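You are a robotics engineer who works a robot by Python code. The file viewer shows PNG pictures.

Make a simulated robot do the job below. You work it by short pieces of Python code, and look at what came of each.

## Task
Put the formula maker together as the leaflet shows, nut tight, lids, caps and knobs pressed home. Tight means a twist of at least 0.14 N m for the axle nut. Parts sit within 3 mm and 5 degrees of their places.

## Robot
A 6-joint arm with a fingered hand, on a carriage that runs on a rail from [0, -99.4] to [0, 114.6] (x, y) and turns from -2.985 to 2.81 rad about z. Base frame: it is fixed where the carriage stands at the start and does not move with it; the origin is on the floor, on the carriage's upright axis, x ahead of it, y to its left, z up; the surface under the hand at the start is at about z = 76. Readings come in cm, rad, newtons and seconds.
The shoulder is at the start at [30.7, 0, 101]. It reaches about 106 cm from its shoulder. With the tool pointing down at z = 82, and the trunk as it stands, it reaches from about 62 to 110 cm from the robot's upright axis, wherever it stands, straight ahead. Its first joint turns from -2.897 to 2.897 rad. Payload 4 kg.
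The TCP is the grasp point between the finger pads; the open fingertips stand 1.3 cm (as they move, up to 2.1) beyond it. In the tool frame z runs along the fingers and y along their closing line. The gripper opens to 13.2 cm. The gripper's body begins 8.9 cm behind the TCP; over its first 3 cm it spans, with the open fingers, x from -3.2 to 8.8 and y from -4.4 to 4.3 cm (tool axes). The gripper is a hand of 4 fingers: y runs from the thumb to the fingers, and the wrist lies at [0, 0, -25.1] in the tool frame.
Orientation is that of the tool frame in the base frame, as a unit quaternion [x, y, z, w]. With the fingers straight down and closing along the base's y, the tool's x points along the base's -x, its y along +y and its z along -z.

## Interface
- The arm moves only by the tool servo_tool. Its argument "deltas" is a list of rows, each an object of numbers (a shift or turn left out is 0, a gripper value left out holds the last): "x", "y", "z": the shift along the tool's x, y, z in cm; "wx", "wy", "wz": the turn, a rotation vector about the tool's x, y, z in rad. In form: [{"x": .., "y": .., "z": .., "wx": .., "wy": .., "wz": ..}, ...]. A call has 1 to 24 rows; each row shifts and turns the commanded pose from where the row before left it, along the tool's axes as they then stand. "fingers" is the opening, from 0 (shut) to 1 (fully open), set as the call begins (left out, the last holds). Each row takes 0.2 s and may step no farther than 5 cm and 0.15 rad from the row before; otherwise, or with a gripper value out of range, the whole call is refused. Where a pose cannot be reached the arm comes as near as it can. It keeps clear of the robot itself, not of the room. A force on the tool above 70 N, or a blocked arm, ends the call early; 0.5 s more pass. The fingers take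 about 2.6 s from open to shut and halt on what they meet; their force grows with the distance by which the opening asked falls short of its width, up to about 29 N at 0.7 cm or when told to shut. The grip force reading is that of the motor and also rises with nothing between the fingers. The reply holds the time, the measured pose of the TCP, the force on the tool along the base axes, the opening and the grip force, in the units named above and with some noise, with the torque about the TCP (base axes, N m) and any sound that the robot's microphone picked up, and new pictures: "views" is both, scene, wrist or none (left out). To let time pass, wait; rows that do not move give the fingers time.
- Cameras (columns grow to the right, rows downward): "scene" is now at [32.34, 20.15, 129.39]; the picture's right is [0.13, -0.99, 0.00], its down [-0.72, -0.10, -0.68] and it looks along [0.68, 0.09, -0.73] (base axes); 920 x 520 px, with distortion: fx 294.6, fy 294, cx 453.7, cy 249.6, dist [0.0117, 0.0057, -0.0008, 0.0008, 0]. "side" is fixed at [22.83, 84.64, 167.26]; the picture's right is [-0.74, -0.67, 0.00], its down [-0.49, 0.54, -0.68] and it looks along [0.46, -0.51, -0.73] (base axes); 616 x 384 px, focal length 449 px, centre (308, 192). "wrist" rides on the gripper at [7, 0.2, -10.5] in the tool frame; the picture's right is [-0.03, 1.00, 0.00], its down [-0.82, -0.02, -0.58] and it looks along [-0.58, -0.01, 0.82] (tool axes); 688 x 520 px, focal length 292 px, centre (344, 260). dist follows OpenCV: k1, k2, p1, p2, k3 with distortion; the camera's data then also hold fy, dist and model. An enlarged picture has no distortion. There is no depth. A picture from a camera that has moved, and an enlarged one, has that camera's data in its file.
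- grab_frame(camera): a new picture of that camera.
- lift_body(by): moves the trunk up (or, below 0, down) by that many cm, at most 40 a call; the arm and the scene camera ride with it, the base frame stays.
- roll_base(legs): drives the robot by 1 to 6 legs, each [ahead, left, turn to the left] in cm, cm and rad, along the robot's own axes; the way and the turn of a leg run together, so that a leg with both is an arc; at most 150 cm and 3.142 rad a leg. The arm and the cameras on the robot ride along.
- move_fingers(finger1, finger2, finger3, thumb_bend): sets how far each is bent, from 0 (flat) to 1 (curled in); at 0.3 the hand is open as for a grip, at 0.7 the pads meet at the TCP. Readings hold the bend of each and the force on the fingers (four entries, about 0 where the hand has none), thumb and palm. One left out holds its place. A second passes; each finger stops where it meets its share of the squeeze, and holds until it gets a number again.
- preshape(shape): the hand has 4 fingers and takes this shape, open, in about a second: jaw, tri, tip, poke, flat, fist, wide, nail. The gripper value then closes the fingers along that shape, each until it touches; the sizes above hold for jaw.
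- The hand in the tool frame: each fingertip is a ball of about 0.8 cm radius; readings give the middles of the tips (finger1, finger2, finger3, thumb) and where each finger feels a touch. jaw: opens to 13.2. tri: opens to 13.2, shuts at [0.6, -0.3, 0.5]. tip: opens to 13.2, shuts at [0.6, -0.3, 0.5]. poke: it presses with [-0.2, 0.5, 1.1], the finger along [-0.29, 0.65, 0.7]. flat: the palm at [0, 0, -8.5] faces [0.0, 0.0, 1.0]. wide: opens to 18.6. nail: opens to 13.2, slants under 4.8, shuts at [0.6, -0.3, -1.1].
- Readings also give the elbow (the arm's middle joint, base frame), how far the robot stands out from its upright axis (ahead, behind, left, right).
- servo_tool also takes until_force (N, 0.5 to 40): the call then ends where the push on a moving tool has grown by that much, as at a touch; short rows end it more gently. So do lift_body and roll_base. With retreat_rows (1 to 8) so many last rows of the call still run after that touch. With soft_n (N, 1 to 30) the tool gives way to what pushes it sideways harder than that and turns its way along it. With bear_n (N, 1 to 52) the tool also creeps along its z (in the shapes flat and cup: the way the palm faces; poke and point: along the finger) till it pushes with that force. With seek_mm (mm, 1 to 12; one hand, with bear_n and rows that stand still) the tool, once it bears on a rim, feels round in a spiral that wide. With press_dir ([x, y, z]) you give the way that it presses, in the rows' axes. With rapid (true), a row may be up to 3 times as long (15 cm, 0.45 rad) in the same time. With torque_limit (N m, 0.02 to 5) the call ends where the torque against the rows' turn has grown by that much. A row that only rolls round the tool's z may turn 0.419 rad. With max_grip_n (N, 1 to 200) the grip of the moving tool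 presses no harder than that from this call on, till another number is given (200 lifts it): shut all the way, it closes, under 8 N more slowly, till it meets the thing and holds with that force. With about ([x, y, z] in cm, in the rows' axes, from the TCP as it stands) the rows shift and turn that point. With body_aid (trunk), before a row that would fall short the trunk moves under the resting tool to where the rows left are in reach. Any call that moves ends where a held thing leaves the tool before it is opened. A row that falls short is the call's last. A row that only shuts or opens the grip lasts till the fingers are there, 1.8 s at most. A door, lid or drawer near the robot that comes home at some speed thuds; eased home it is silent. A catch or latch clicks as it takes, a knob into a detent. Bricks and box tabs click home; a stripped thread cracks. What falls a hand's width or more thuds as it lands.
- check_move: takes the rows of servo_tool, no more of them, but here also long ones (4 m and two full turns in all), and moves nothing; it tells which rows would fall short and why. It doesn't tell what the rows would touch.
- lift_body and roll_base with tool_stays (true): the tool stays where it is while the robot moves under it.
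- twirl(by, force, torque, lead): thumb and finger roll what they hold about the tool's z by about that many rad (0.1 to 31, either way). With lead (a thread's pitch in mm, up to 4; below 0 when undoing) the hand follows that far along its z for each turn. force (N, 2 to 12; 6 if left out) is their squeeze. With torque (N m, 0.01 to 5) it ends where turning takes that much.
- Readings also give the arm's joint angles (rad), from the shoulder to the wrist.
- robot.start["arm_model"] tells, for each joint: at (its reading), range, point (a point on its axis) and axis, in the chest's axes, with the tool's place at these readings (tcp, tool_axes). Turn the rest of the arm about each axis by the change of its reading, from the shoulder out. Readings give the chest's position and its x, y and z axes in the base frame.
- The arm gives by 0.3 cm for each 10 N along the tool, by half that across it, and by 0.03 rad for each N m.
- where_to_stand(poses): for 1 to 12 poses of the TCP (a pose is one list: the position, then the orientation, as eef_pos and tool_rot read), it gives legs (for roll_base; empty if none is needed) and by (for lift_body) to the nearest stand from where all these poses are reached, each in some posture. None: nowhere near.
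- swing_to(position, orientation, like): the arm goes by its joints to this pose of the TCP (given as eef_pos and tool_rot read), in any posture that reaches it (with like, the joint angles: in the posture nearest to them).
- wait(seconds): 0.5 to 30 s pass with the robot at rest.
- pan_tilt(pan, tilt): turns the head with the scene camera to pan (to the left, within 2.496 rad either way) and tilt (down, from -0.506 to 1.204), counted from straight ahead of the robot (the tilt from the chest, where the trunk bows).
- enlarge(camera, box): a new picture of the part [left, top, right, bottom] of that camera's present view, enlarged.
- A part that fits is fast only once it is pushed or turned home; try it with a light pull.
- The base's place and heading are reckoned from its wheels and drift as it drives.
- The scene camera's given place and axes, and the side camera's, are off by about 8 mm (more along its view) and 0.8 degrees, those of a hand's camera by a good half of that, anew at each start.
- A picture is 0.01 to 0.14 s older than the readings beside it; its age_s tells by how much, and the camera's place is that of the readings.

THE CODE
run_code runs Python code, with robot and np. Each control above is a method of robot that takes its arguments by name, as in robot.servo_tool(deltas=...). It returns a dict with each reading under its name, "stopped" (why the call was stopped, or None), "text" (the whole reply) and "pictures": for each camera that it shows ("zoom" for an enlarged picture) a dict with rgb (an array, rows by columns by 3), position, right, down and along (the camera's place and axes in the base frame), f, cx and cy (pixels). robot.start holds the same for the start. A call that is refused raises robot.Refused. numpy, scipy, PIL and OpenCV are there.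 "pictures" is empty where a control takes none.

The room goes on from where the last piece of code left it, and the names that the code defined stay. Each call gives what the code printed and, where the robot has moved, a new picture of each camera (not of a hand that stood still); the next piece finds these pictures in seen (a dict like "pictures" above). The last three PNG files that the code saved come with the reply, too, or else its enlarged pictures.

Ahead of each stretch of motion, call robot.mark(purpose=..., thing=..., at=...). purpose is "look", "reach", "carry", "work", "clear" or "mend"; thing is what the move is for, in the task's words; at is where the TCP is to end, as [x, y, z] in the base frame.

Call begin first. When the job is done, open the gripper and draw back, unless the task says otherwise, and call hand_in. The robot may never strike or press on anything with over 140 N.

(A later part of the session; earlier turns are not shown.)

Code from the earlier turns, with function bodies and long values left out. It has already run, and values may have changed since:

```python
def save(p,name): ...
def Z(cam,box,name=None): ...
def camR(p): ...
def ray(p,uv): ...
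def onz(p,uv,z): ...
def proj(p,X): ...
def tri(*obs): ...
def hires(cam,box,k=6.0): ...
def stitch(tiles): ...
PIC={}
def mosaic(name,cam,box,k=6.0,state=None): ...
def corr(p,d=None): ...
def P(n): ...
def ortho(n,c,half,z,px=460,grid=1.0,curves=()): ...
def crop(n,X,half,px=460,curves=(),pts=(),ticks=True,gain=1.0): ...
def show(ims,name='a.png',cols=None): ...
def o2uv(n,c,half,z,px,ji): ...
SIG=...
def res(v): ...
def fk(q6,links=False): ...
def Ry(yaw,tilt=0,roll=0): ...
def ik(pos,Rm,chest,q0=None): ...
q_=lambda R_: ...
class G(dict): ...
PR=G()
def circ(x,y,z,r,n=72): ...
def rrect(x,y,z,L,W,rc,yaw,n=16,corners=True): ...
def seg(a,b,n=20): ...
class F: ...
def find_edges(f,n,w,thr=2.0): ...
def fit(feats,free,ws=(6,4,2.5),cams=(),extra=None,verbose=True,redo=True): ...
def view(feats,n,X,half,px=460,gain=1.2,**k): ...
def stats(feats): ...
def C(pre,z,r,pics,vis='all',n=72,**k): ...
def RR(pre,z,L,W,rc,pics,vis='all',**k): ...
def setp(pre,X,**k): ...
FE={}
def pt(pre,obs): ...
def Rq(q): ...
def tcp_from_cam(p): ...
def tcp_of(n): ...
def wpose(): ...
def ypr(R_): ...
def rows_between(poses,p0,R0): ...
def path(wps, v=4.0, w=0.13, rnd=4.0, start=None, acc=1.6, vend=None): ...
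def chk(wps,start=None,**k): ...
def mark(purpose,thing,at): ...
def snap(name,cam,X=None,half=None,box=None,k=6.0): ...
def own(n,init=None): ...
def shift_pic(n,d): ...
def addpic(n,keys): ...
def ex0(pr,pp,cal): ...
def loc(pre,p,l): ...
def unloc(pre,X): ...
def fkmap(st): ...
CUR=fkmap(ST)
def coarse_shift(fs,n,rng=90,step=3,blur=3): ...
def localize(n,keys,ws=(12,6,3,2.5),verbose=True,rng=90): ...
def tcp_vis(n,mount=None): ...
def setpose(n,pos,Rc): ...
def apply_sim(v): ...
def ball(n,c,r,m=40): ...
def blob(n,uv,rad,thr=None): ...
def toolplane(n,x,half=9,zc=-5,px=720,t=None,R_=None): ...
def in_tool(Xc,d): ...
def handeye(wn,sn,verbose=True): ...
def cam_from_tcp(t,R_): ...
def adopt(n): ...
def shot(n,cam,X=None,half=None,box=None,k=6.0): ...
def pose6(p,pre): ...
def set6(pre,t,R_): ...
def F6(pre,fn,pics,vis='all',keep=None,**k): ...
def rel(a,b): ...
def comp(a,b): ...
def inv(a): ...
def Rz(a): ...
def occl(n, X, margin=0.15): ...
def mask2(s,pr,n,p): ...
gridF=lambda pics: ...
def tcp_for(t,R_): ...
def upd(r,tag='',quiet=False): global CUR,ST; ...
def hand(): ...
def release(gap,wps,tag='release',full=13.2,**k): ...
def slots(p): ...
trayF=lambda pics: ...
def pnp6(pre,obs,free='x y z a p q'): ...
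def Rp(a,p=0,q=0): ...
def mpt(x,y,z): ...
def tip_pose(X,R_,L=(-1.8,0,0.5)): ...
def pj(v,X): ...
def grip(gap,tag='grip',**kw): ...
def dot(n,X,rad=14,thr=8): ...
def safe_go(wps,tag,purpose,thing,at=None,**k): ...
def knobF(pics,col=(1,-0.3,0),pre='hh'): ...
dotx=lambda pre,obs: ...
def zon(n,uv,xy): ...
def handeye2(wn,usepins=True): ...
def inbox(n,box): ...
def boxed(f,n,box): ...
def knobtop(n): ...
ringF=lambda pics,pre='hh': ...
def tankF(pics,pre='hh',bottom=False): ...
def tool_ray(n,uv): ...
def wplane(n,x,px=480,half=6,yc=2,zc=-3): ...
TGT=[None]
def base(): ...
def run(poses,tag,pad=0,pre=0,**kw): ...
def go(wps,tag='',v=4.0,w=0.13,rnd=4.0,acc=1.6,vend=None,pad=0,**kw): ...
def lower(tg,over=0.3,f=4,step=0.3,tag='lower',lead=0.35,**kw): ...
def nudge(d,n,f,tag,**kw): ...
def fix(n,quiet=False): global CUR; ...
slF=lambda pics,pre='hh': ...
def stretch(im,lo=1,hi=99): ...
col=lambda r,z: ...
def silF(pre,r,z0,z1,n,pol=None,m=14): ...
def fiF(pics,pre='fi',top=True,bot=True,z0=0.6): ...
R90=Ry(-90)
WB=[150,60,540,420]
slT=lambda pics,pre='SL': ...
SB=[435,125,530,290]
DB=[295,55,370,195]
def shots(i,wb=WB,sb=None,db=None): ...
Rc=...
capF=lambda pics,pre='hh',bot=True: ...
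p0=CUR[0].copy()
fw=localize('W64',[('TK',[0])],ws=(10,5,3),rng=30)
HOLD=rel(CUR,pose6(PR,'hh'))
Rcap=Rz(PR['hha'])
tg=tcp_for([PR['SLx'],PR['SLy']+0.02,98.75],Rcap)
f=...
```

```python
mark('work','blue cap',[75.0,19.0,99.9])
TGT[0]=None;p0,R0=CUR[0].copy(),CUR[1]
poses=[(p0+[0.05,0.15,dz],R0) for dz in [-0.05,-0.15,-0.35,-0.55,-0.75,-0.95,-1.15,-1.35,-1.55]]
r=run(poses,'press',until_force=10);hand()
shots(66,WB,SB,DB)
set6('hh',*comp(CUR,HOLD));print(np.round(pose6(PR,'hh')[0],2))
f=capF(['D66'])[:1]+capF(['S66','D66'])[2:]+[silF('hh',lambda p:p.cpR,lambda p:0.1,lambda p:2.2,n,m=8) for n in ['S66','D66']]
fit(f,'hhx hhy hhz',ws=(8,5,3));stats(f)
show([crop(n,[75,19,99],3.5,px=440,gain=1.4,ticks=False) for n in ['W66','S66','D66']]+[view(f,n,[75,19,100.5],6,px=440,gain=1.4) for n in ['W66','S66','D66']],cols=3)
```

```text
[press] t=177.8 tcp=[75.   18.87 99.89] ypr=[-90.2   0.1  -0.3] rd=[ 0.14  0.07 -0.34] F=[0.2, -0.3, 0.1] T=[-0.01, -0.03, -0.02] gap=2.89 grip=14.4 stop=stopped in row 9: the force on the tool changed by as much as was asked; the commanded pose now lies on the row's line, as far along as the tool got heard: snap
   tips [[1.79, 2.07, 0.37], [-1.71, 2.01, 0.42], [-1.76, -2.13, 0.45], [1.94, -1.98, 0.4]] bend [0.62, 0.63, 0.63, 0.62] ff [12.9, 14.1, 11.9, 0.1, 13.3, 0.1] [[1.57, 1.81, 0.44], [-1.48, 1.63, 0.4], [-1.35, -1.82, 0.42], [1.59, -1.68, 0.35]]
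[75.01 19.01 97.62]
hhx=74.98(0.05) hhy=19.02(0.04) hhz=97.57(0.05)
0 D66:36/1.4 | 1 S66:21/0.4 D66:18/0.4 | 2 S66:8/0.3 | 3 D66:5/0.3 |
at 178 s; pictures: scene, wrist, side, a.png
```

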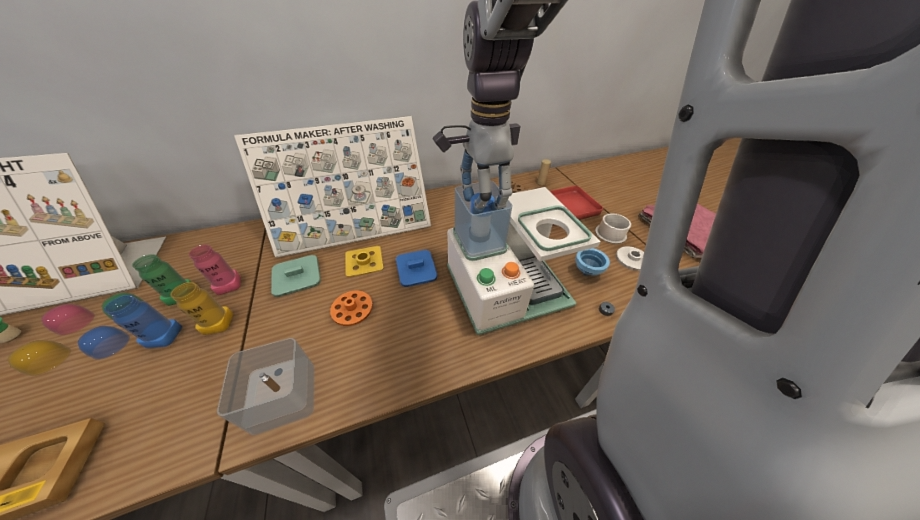

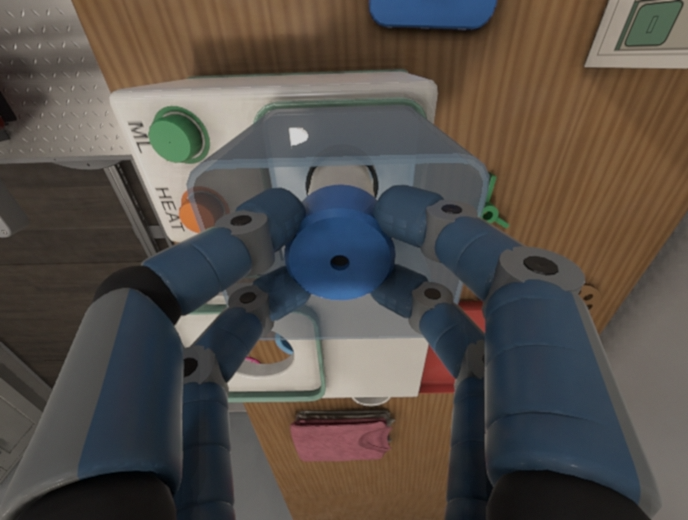

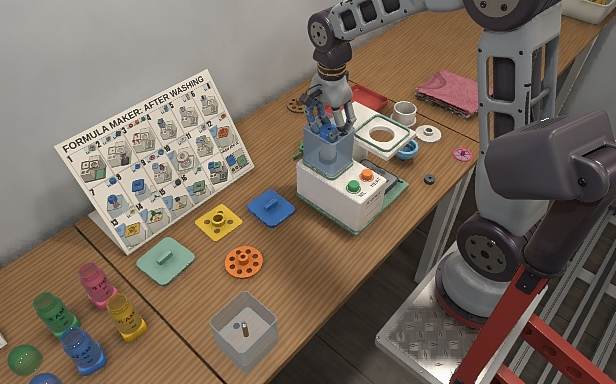

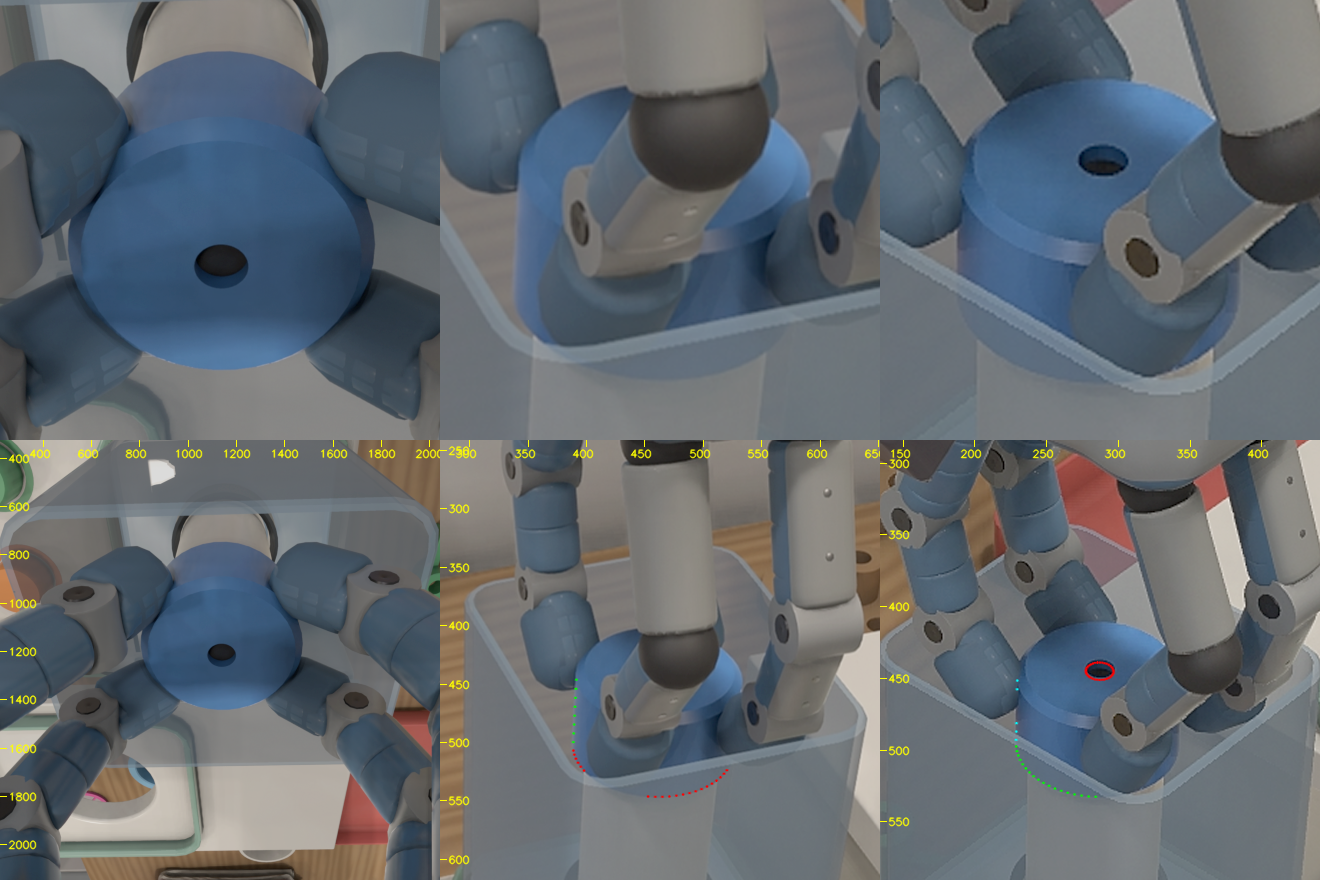

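```python
TGT[0]=None
r=nudge([0,0,0.5],3,3,'pull');hand()
shots(67,WB,SB,DB)
set6('hh',*comp(CUR,HOLD));print(np.round(pose6(PR,'hh')[0],2))
show([stretch(crop(n,[75,19,95],5,px=330,ticks=False)) for n in ['S66','S67','D66','D67']]+[stretch(crop(n,[75,19,91.5],3,px=330,ticks=False)) for n in ['W66','W67']]+[stretch(crop(n,[75,19,91.5],3,px=330,ticks=False)) for n in ['S66','S67']],cols=4)
```

```text
[pull] t=178.9 tcp=[ 74.95  18.89 100.38] ypr=[-90.2   0.1  -0.3] rd=[ 0.21  0.   -0.33] F=[0.1, 0.1, -0.5] T=[0.01, 0.02, 0.03] gap=2.89 grip=13.5 stop=None 
   err [-0.06  0.01 -0.01]
   tips [[1.79, 2.07, 0.37], [-1.71, 2.01, 0.42], [-1.76, -2.13, 0.45], [1.94, -1.98, 0.4]] bend [0.62, 0.63, 0.63, 0.62] ff [13.0, 14.0, 11.9, 0.0, 13.2, 0.0] [[1.45, 1.82, 0.39], [-1.49, 1.66, 0.33], [-1.37, -1.7, 0.31], [1.65, -1.66, 0.36]]
[74.95 19.03 98.11]
at 179 s; pictures: scene, wrist, side, a.png
```

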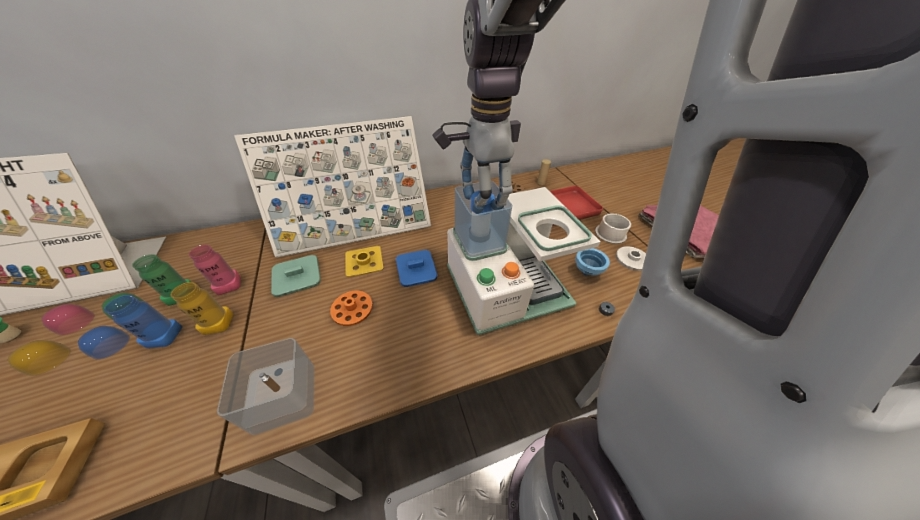

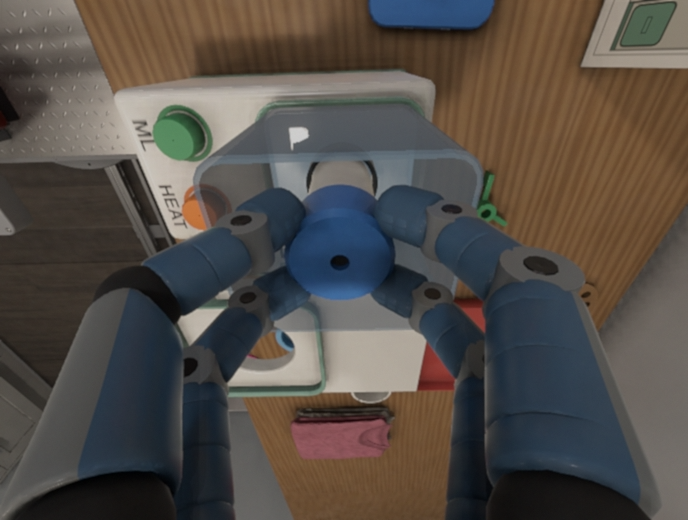

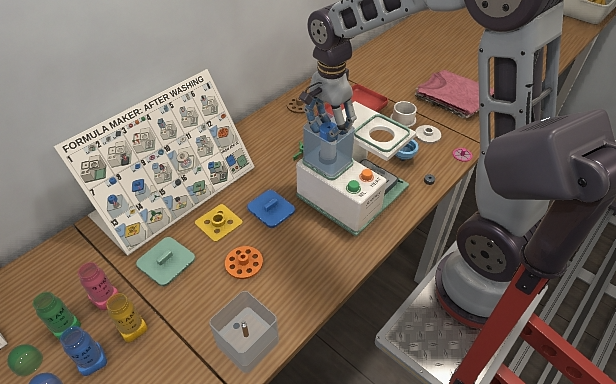

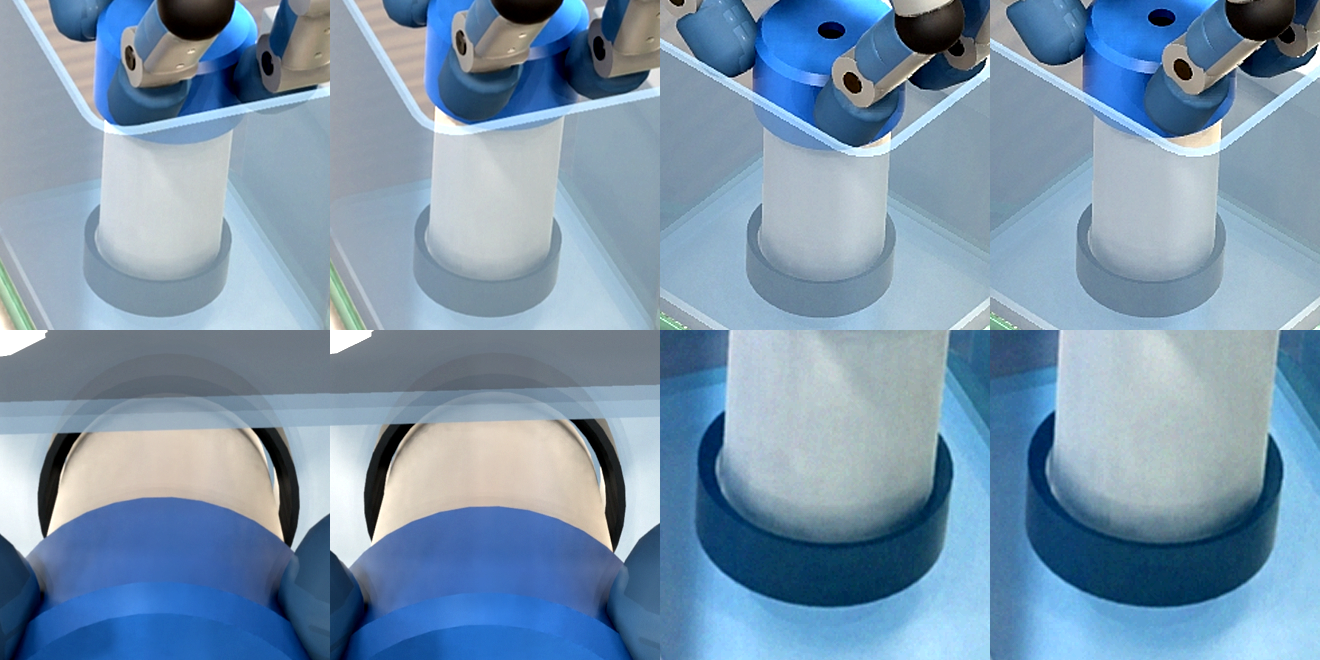

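```python
mark('clear','blue cap',CUR[0])
r=upd(robot.servo_tool(deltas=[{'x':0.0}]*2,fingers=3.6/13.2),'open');hand()
shots(68,WB,SB,DB)
PR['hhz']=97.6
f=capF(['D68'])[:1]+capF(['S68','D68'])[2:]+[silF('hh',lambda p:p.cpR,lambda p:0.1,lambda p:2.2,n,m=8) for n in ['S68','D68']]
fit(f,'hhx hhy hhz',ws=(10,5,3));stats(f)
show([view(f,n,[75,19,99],5,px=440,gain=1.4) for n in ['W68','S68','D68']],cols=3)
```

```text
[open] t=180.1 tcp=[ 75.03  18.88 100.44] ypr=[-90.2   0.1  -0.2] rd=[ 0.13  0.01 -0.39] F=[1.1, 0.7, 0.1] T=[0.0, 0.0, 0.03] gap=3.52 grip=0.0 stop=None mean force: [0.36, 0.05, -0.8]
   tips [[1.76, 2.44, 0.43], [-1.84, 2.38, 0.46], [-1.79, -2.45, 0.42], [1.93, -2.39, 0.54]] bend [0.6, 0.61, 0.6, 0.6] ff [0.0, 0.0, 0.1, 0.1, 0.0, 0.0] 
hhx=74.96(0.04) hhy=19.03(0.03) hhz=97.56(0.04)
0 D68:36/1.4 | 1 S68:29/0.4 D68:21/0.3 | 2 S68:9/0.3 | 3 D68:8/0.1 |
at 180 s; pictures: scene, wrist, side, a.png
```

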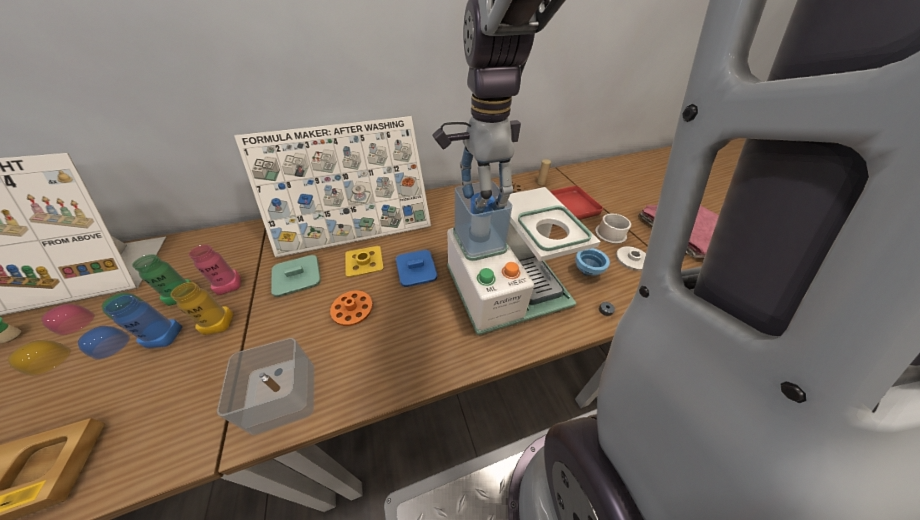

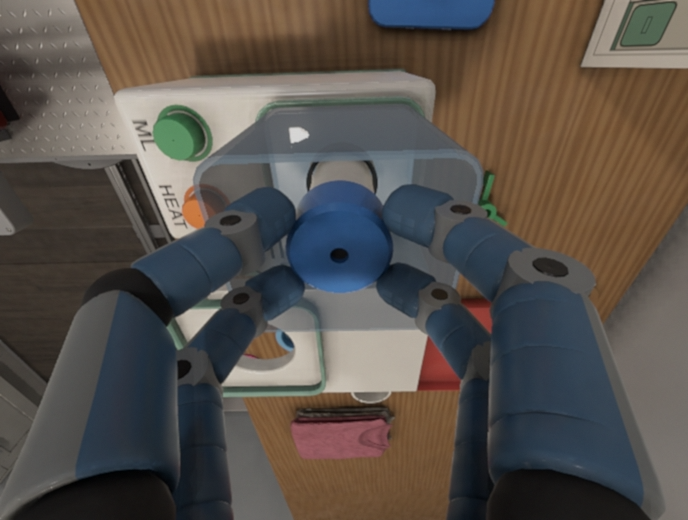

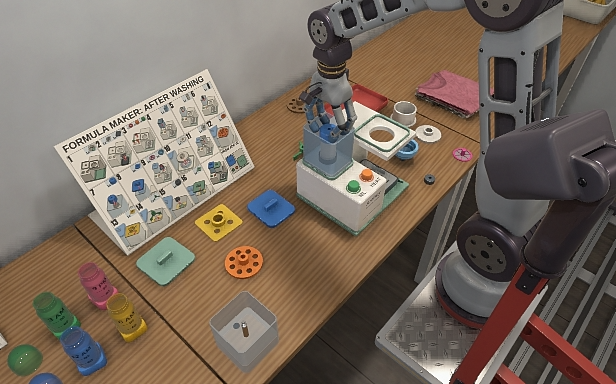

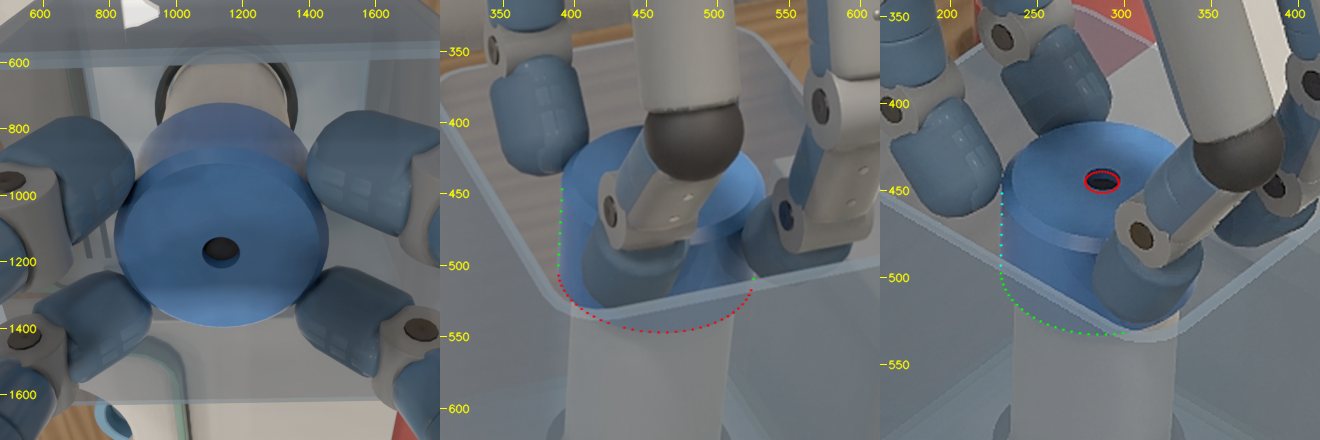

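```python
def cands(X,minres=0):
    out=[]
    for n in PIC:
        p=P(n);d=(X-p['position'])@camR(p)[:,2]
        if d<=0: continue
        uv=proj(p,X);h,w=p['rgb'].shape[:2]
        if 0<uv[0]<w and 0<uv[1]<h and p['f']/d>minres: out.append(n)
    return out
X=np.array([83.1,32.2,77.5])
shot('S69','scene',box=[380,235,455,300]);shot('D69','side',box=[235,180,305,240]);SIG['D69']=SIG['D47']
c=cands(X);print(c)
for i,f_ in enumerate(FE['blid']): print(i,f_.vis,f_.pics,np.round(f_.fn(PR)[0][0],2))
show([crop(n,X,8,px=330,gain=1.3) for n in c][:16],cols=4)
```

```text
['S0', 'D0', 'S1', 'W1', 'S2', 'W2', 'D2', 'S3', 'S7', 'W7', 'W13', 'W17', 'W22', 'W23', 'W24', 'W25', 'S40', 'W40', 'S42', 'S43', 'W45', 'W47', 'S47', 'S48', 'W49', 'S53', 'S54', 'S55', 'S56', 'S57', 'S59', 'S60', 'S61', 'S62', 'S64', 'S65', 'S66', 'S67', 'S68', 'S69', 'D69']
0 far ['S0', 'D0'] [88.33 29.13 77.57]
1 near ['S0', 'D0'] [88.33 29.13 76.66]
at 180 s; pictures: a.png
```

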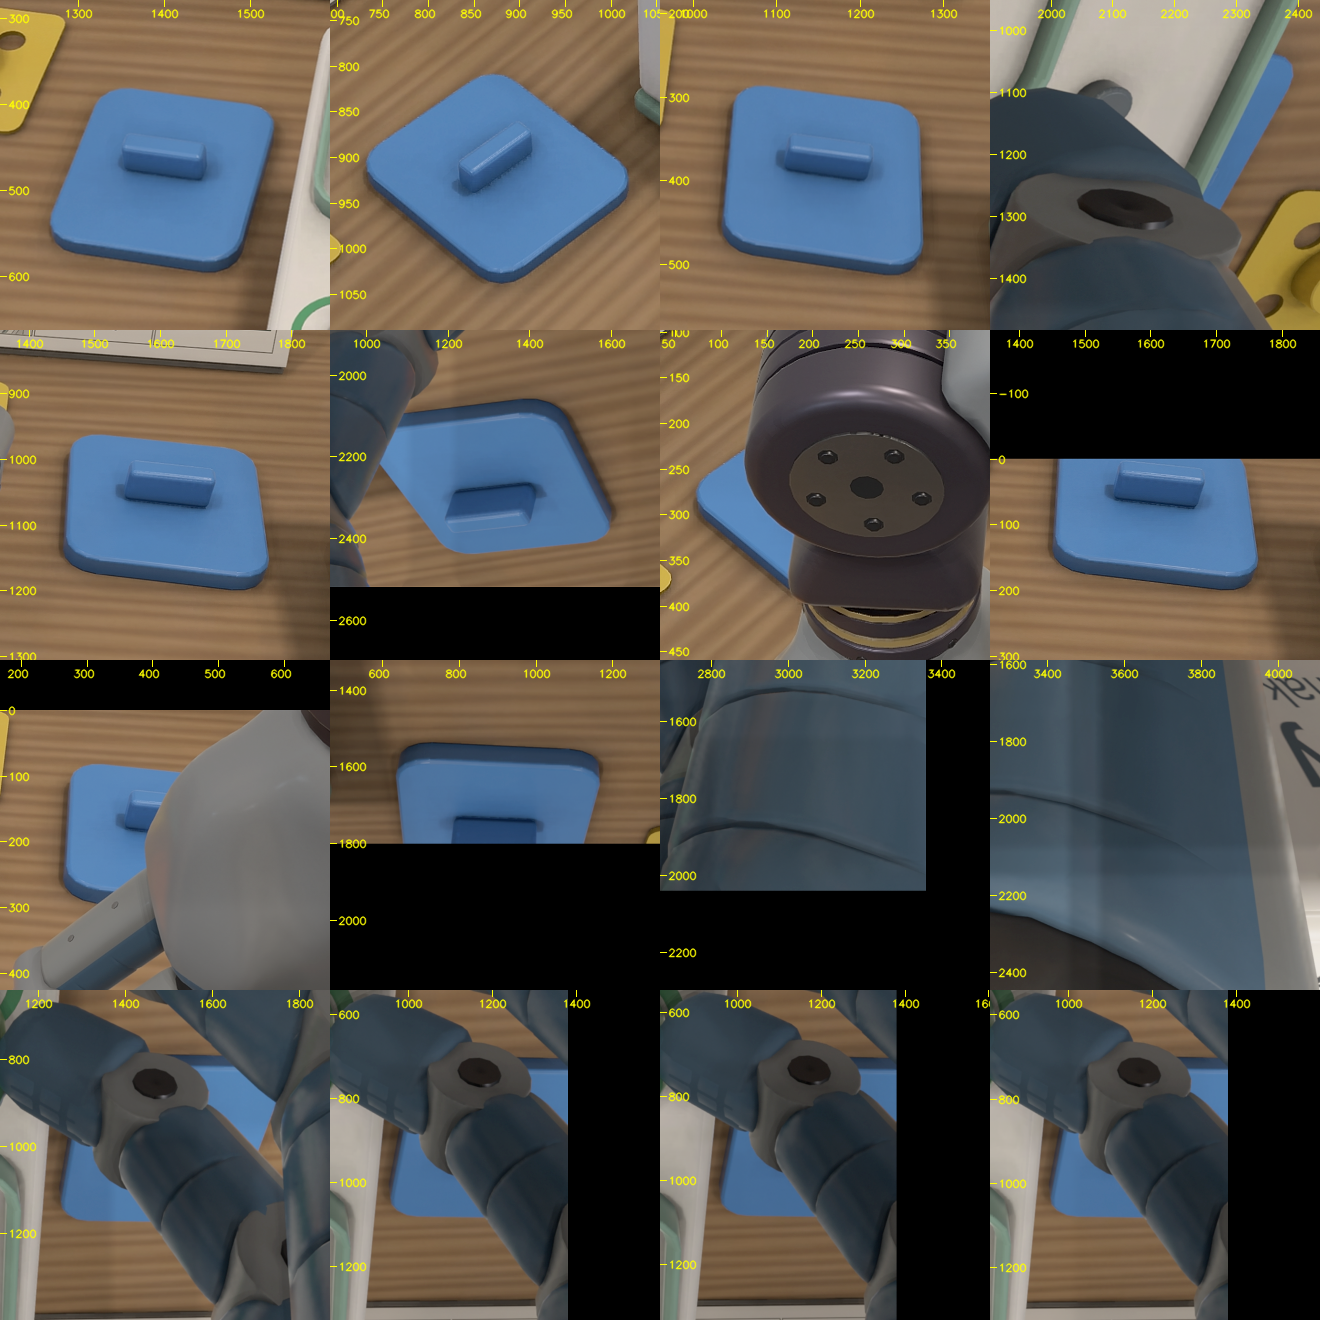

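```python
set6('BL',[83.1,32.2,76.49],Rz(-3));PR.update(blH=1.0,hdL=4.2,hdW=1.2,hdH=2.6)
def lidF(pics,pre='BL',k='bl'):
    return [F6(pre,lambda p:rrect(0,0,p[k+'H']-0.05,p[k+'L'],p[k+'W'],p[k+'rc'],0),pics,'far'),F6(pre,lambda p:rrect(0,0,0.03,p[k+'L'],p[k+'W'],p[k+'rc'],0),pics,'near')]
pics=['S0','D0','S1','S2','S40','S69','D69']
f=lidF(pics)
for g in f: g.pol=(1,0,-1)
fit(f,'BLx BLy BLa blL blW blrc blH',ws=(10,5,3));stats(f)
hd=[F6('BL',lambda p:rrect(0,0,p.hdH,p.hdW,p.hdL,0.2,0,n=8),pics),F6('BL',lambda p:rrect(0,0,p.blH,p.hdW,p.hdL,0.2,0,n=8),pics,'near')]
show([view(f+hd,n,[83.1,32.2,77.5],7,px=440) for n in ['S0','D0','S2']]+[view(hd,n,[83.1,32.2,78.3],3.2,px=440,gain=1) for n in ['S69','D69','S2']],cols=3)
```

```text
BLx=82.97(0.02) BLy=32.21(0.01) BLa=-2.88(0.14) blL=10.71(0.03) blW=9.15(0.02) blrc=1.60(0.04) blH=0.86(0.03)
0 S0:40/0.2 D0:40/0.2 S1:41/0.2 S2:41/0.4 S40:40/0.1 S69:40/0.2 D69:40/0.2 | 1 S0:39/0.3 D0:39/0.4 S1:39/0.1 S2:39/1.1 S40:23/0.2 S69:23/0.2 D69:39/0.4 |
at 180 s; pictures: a.png
```

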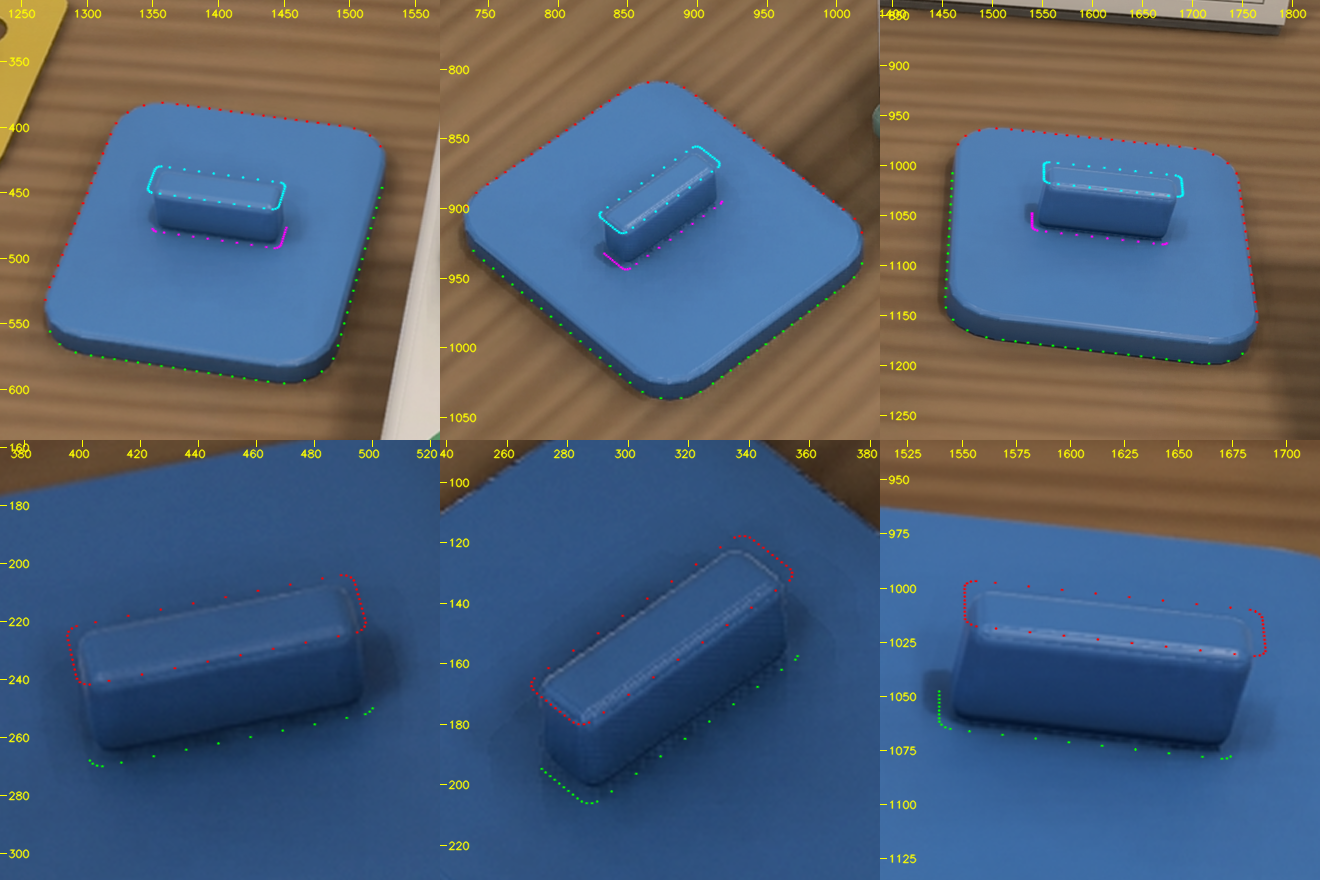

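```python
PR.update(hdL=3.9,hdW=1.0,hdH=2.5,hdB=1.05)
hd=[F6('BL',lambda p:rrect(0,0,p.hdB,p.hdW,p.hdL,0.15,0,n=8),pics,'near',pol=(1,1,1))]
Rl=Ry(-90+PR['BLa']);p0=CUR[0].copy();bl=np.array([PR['BLx'],PR['BLy']])
r=safe_go([([p0[0],p0[1],105],R90),([bl[0],bl[1]+0.3,103],Rl),([bl[0],bl[1],82.6],Rl)],'to lid','reach','blue lid',at=[bl[0],bl[1],78.8],rnd=[2.5,7])
shots(70,[150,60,540,420],[380,200,455,300],[235,150,305,240])
f=lidF(['W70'])
for g in f: g.pol=(1,0,-1)
hdF=lambda pics,pre='BL':[F6(pre,lambda p:rrect(0,0,p.hdH-0.08,p.hdW,p.hdL,0.15,0,n=8),pics)]
show([view(f+hdF(['W70']),'W70',[83,32.2,78],7.5,px=660),view(f+hdF(['W70']),'W70',[83,32.2,78.5],3,px=660)])
```

```text
rows 13 margin 0.59
[to lid] t=183.2 tcp=[82.87 32.21 82.61] ypr=[-92.9  -0.1   0.1] rd=[ 0.16 -0.01 -0.41] F=[-0.3, -0.5, -0.2] T=[-0.03, 0.0, 0.04] gap=3.70 grip=0.1 stop=None 
   err [-0.11 -0.    0.01]
at 183 s; pictures: scene, wrist, side, a.png
```

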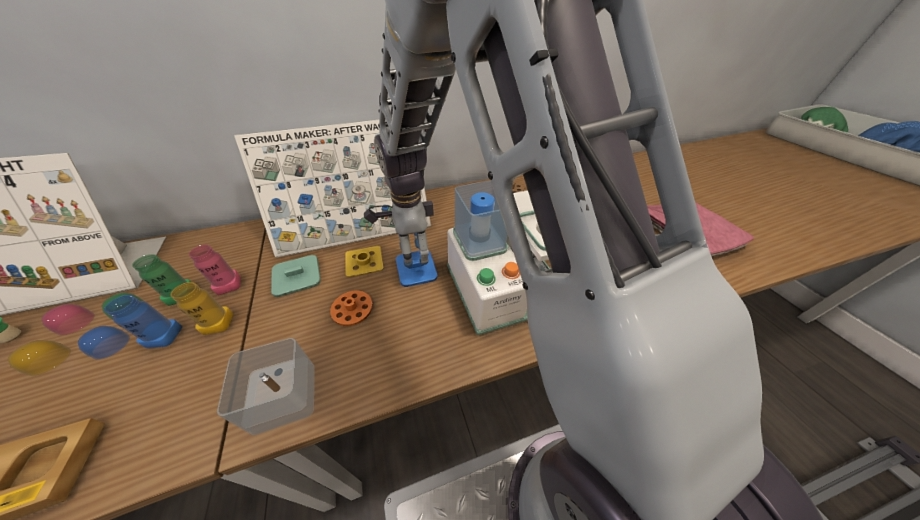

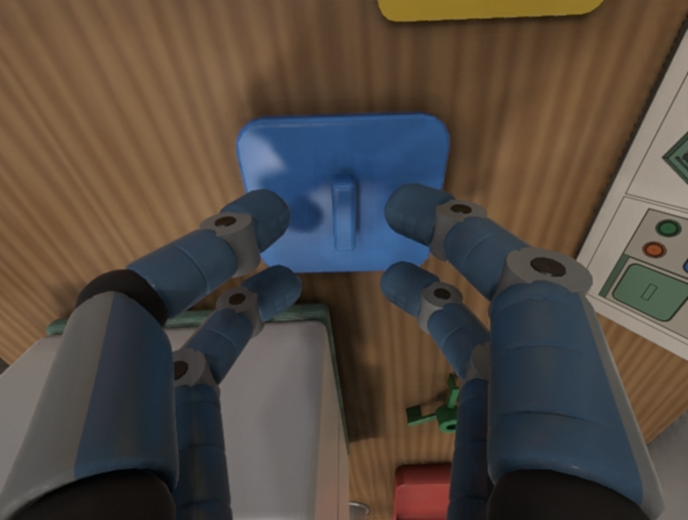

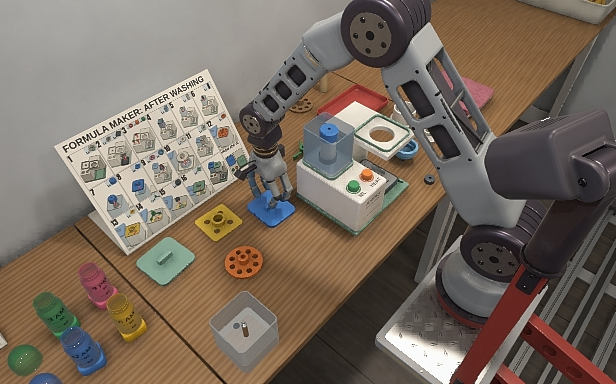

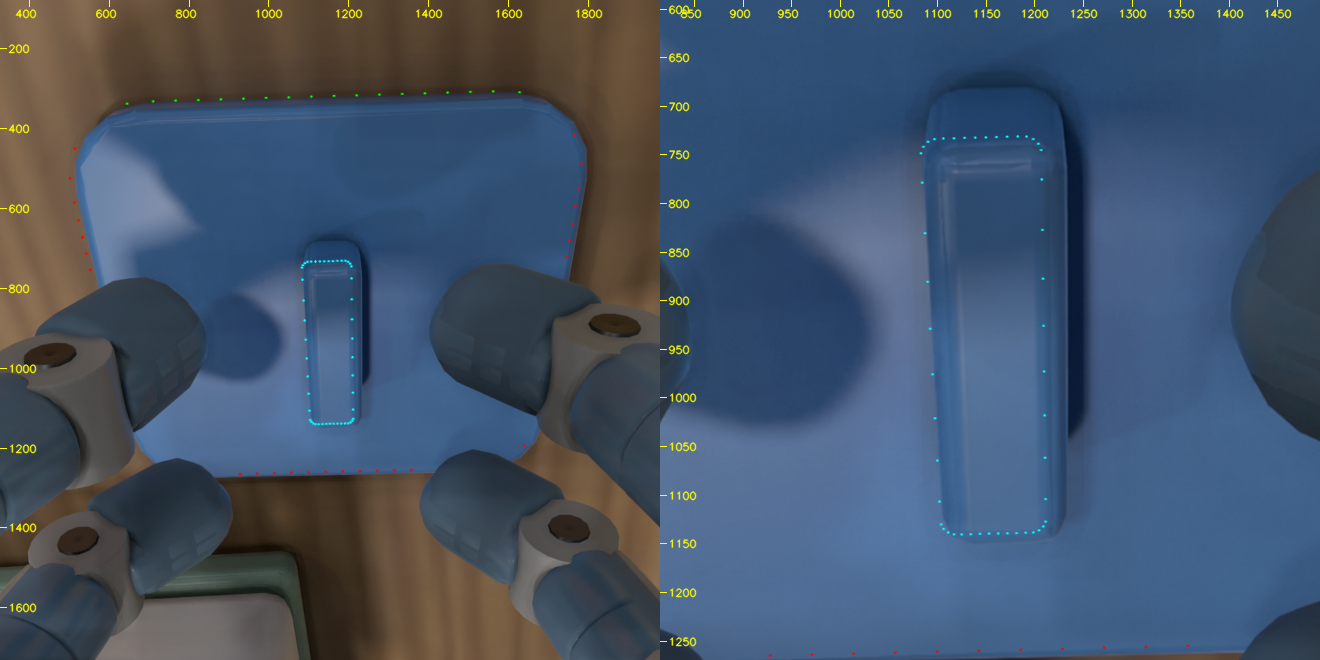

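```python
FE['BL']=lidF([]);
for g in FE['BL']: g.pol=(1,0,-1)
fw=localize('W70',['BL'],ws=(12,6,3),rng=40);fix('W70')
show([view(fw+hdF(['W70']),'W70',[83,32.2,78],7.5,px=660),view(fw+hdF(['W70']),'W70',[83,32.2,78.5],3,px=660)])
```

```text
coarse 2.067905136162862 14 5

W70 [-0.087 -0.074  0.11   0.    -0.    -0.   ] [0.027 0.029 0.015 0.002 0.001 0.001]
0 W70:19/0.4 | 1 W70:17/0.1 | 
fix W70 tcp [82.78 32.22 82.48] [-92.9  -0.    0.1] cor [-0.33 -0.06  0.3 ] [ 0.3 -1.   1. ]
at 183 s; pictures: a.png
```

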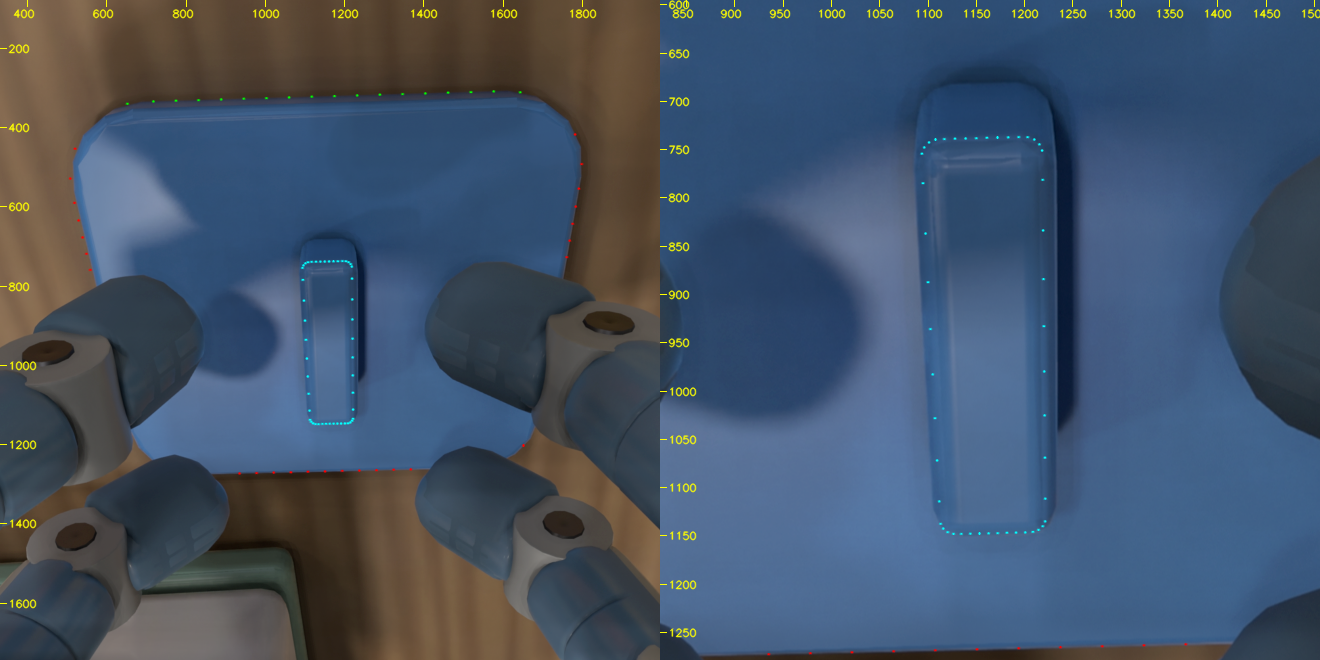

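```python
t=np.array([PR['BLx']+0.03,PR['BLy'],78.85])
r=go([(t+[0,0,1.5],Rl),(t,Rl)],'down',v=1.6,acc=0.8,vend=0.4,rnd=1,fingers=2.4/13.2)
shots(71,[150,60,540,420])
fw=localize('W71',['BL'],ws=(12,6,3),rng=30);fix('W71');hand()
show([view(fw+hdF(['W71']),'W71',[83,32.2,78],7.5,px=660),view(fw+hdF(['W71']),'W71',[83,32.2,78.5],3.5,px=660)])
```

```text
[down] t=184.7 tcp=[82.95 32.18 78.74] ypr=[-92.9  -0.1  -0. ] rd=[ 0.32  0.13 -0.21] F=[0.2, 0.3, 0.1] T=[-0.04, -0.02, 0.0] gap=2.40 grip=0.1 stop=None 
   err [-0.05 -0.04 -0.11]
coarse 1.4183759849270448 12 6

W71 [-0.007 -0.004 -0.105 -0.    -0.     0.   ] [0.024 0.023 0.013 0.002 0.001 0.001]
0 W71:14/0.2 | 1 W71:17/0.1 | 
fix W71 tcp [82.95 32.24 78.83] [-93.   -0.1  -0. ] cor [-0.34  0.    0.38] [ 0.2 -1.1  0.6]
   tips [[1.72, 2.02, 0.47], [-1.84, 1.96, 0.48], [-1.76, -2.01, 0.55], [1.76, -1.94, 0.49]] bend [0.63, 0.63, 0.63, 0.63] ff [0.0, 0.1, 0.1, 0.1, 0.0, 0.1]
at 185 s; pictures: scene, wrist, side, a.png
```

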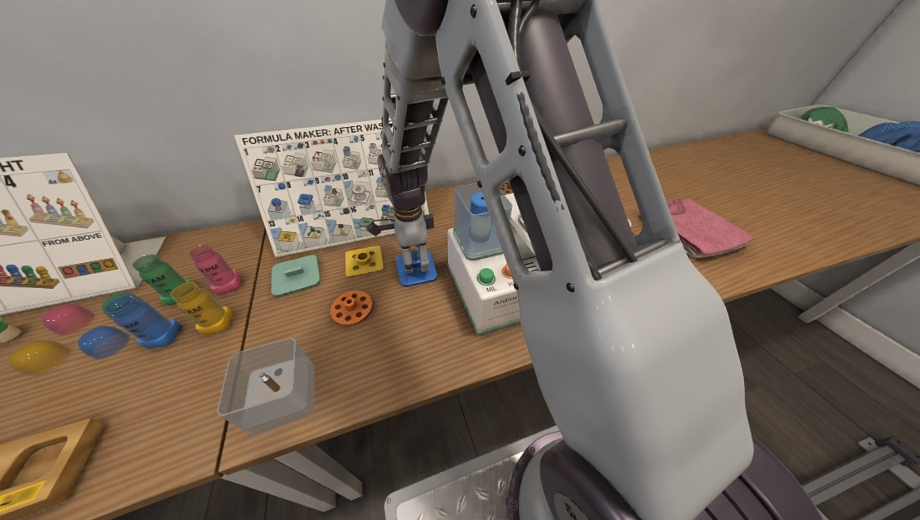

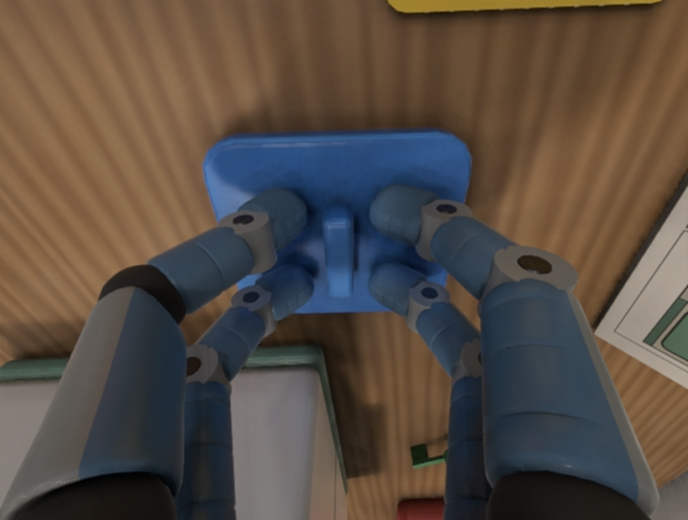

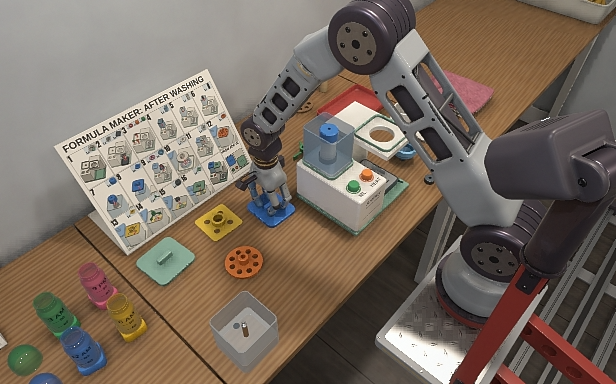

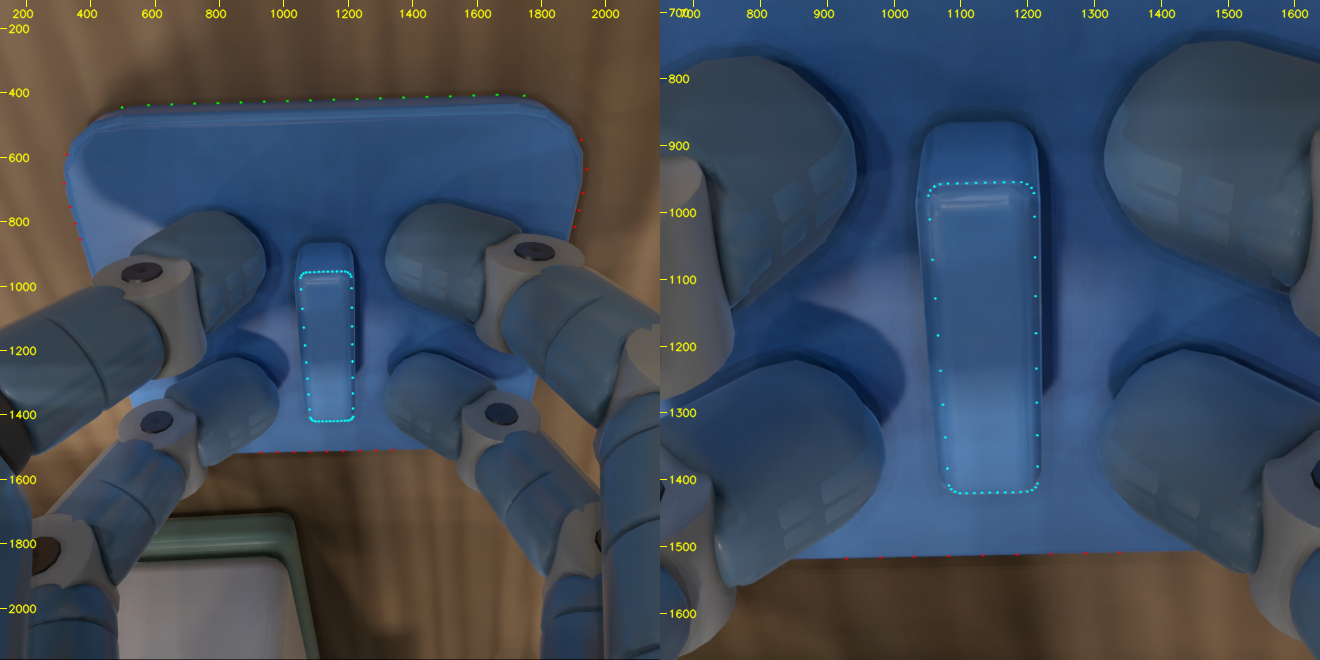

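```python
r=upd(robot.servo_tool(deltas=[{'x':0.0}],fingers=0.45/13.2,max_grip_n=16),'grip');hand()
shots(72,[150,60,540,420])
PR['hdW']=1.15
set6('hh',*pose6(PR,'BL'))
f=lidF(['W72'],'hh')
for g in f: g.pol=(1,0,-1)
fit(f,'hhx hhy hha',ws=(12,6,3));stats(f)
HOLD=rel(CUR,pose6(PR,'hh'));print(np.round(HOLD[0],2))
show([view(f+hdF(['W72'],'hh'),'W72',[83,32.2,78],7.5,px=660),crop('W72',[83,32.2,78.5],3.5,px=660,gain=1.3)])
```

```text
[grip] t=185.9 tcp=[82.96 32.24 78.83] ypr=[-93.   -0.1   0.1] rd=[ 0.31  0.06 -0.29] F=[-0.6, -0.6, 0.3] T=[-0.01, 0.02, 0.0] gap=0.98 grip=15.8 stop=None mean force: [-0.08, 0.04, -0.01]
   tips [[1.75, 1.16, 0.45], [-1.88, 1.11, 0.42], [-1.82, -1.17, 0.41], [1.81, -1.12, 0.53]] bend [0.69, 0.69, 0.68, 0.67] ff [13.1, 12.9, 12.7, 0.0, 13.1, 0.0] [[1.84, 0.56, 0.44], [-1.8, 0.62, 0.4], [-1.78, -0.6, 0.41], [1.83, -0.55, 0.47]]
hhx=82.94(0.01) hhy=32.20(0.00) hha=-3.25(0.08)
0 W72:12/1.7 | 1 W72:17/0.1 | 
[-0.04 -0.03  2.34]
at 186 s; pictures: scene, wrist, side, a.png
```

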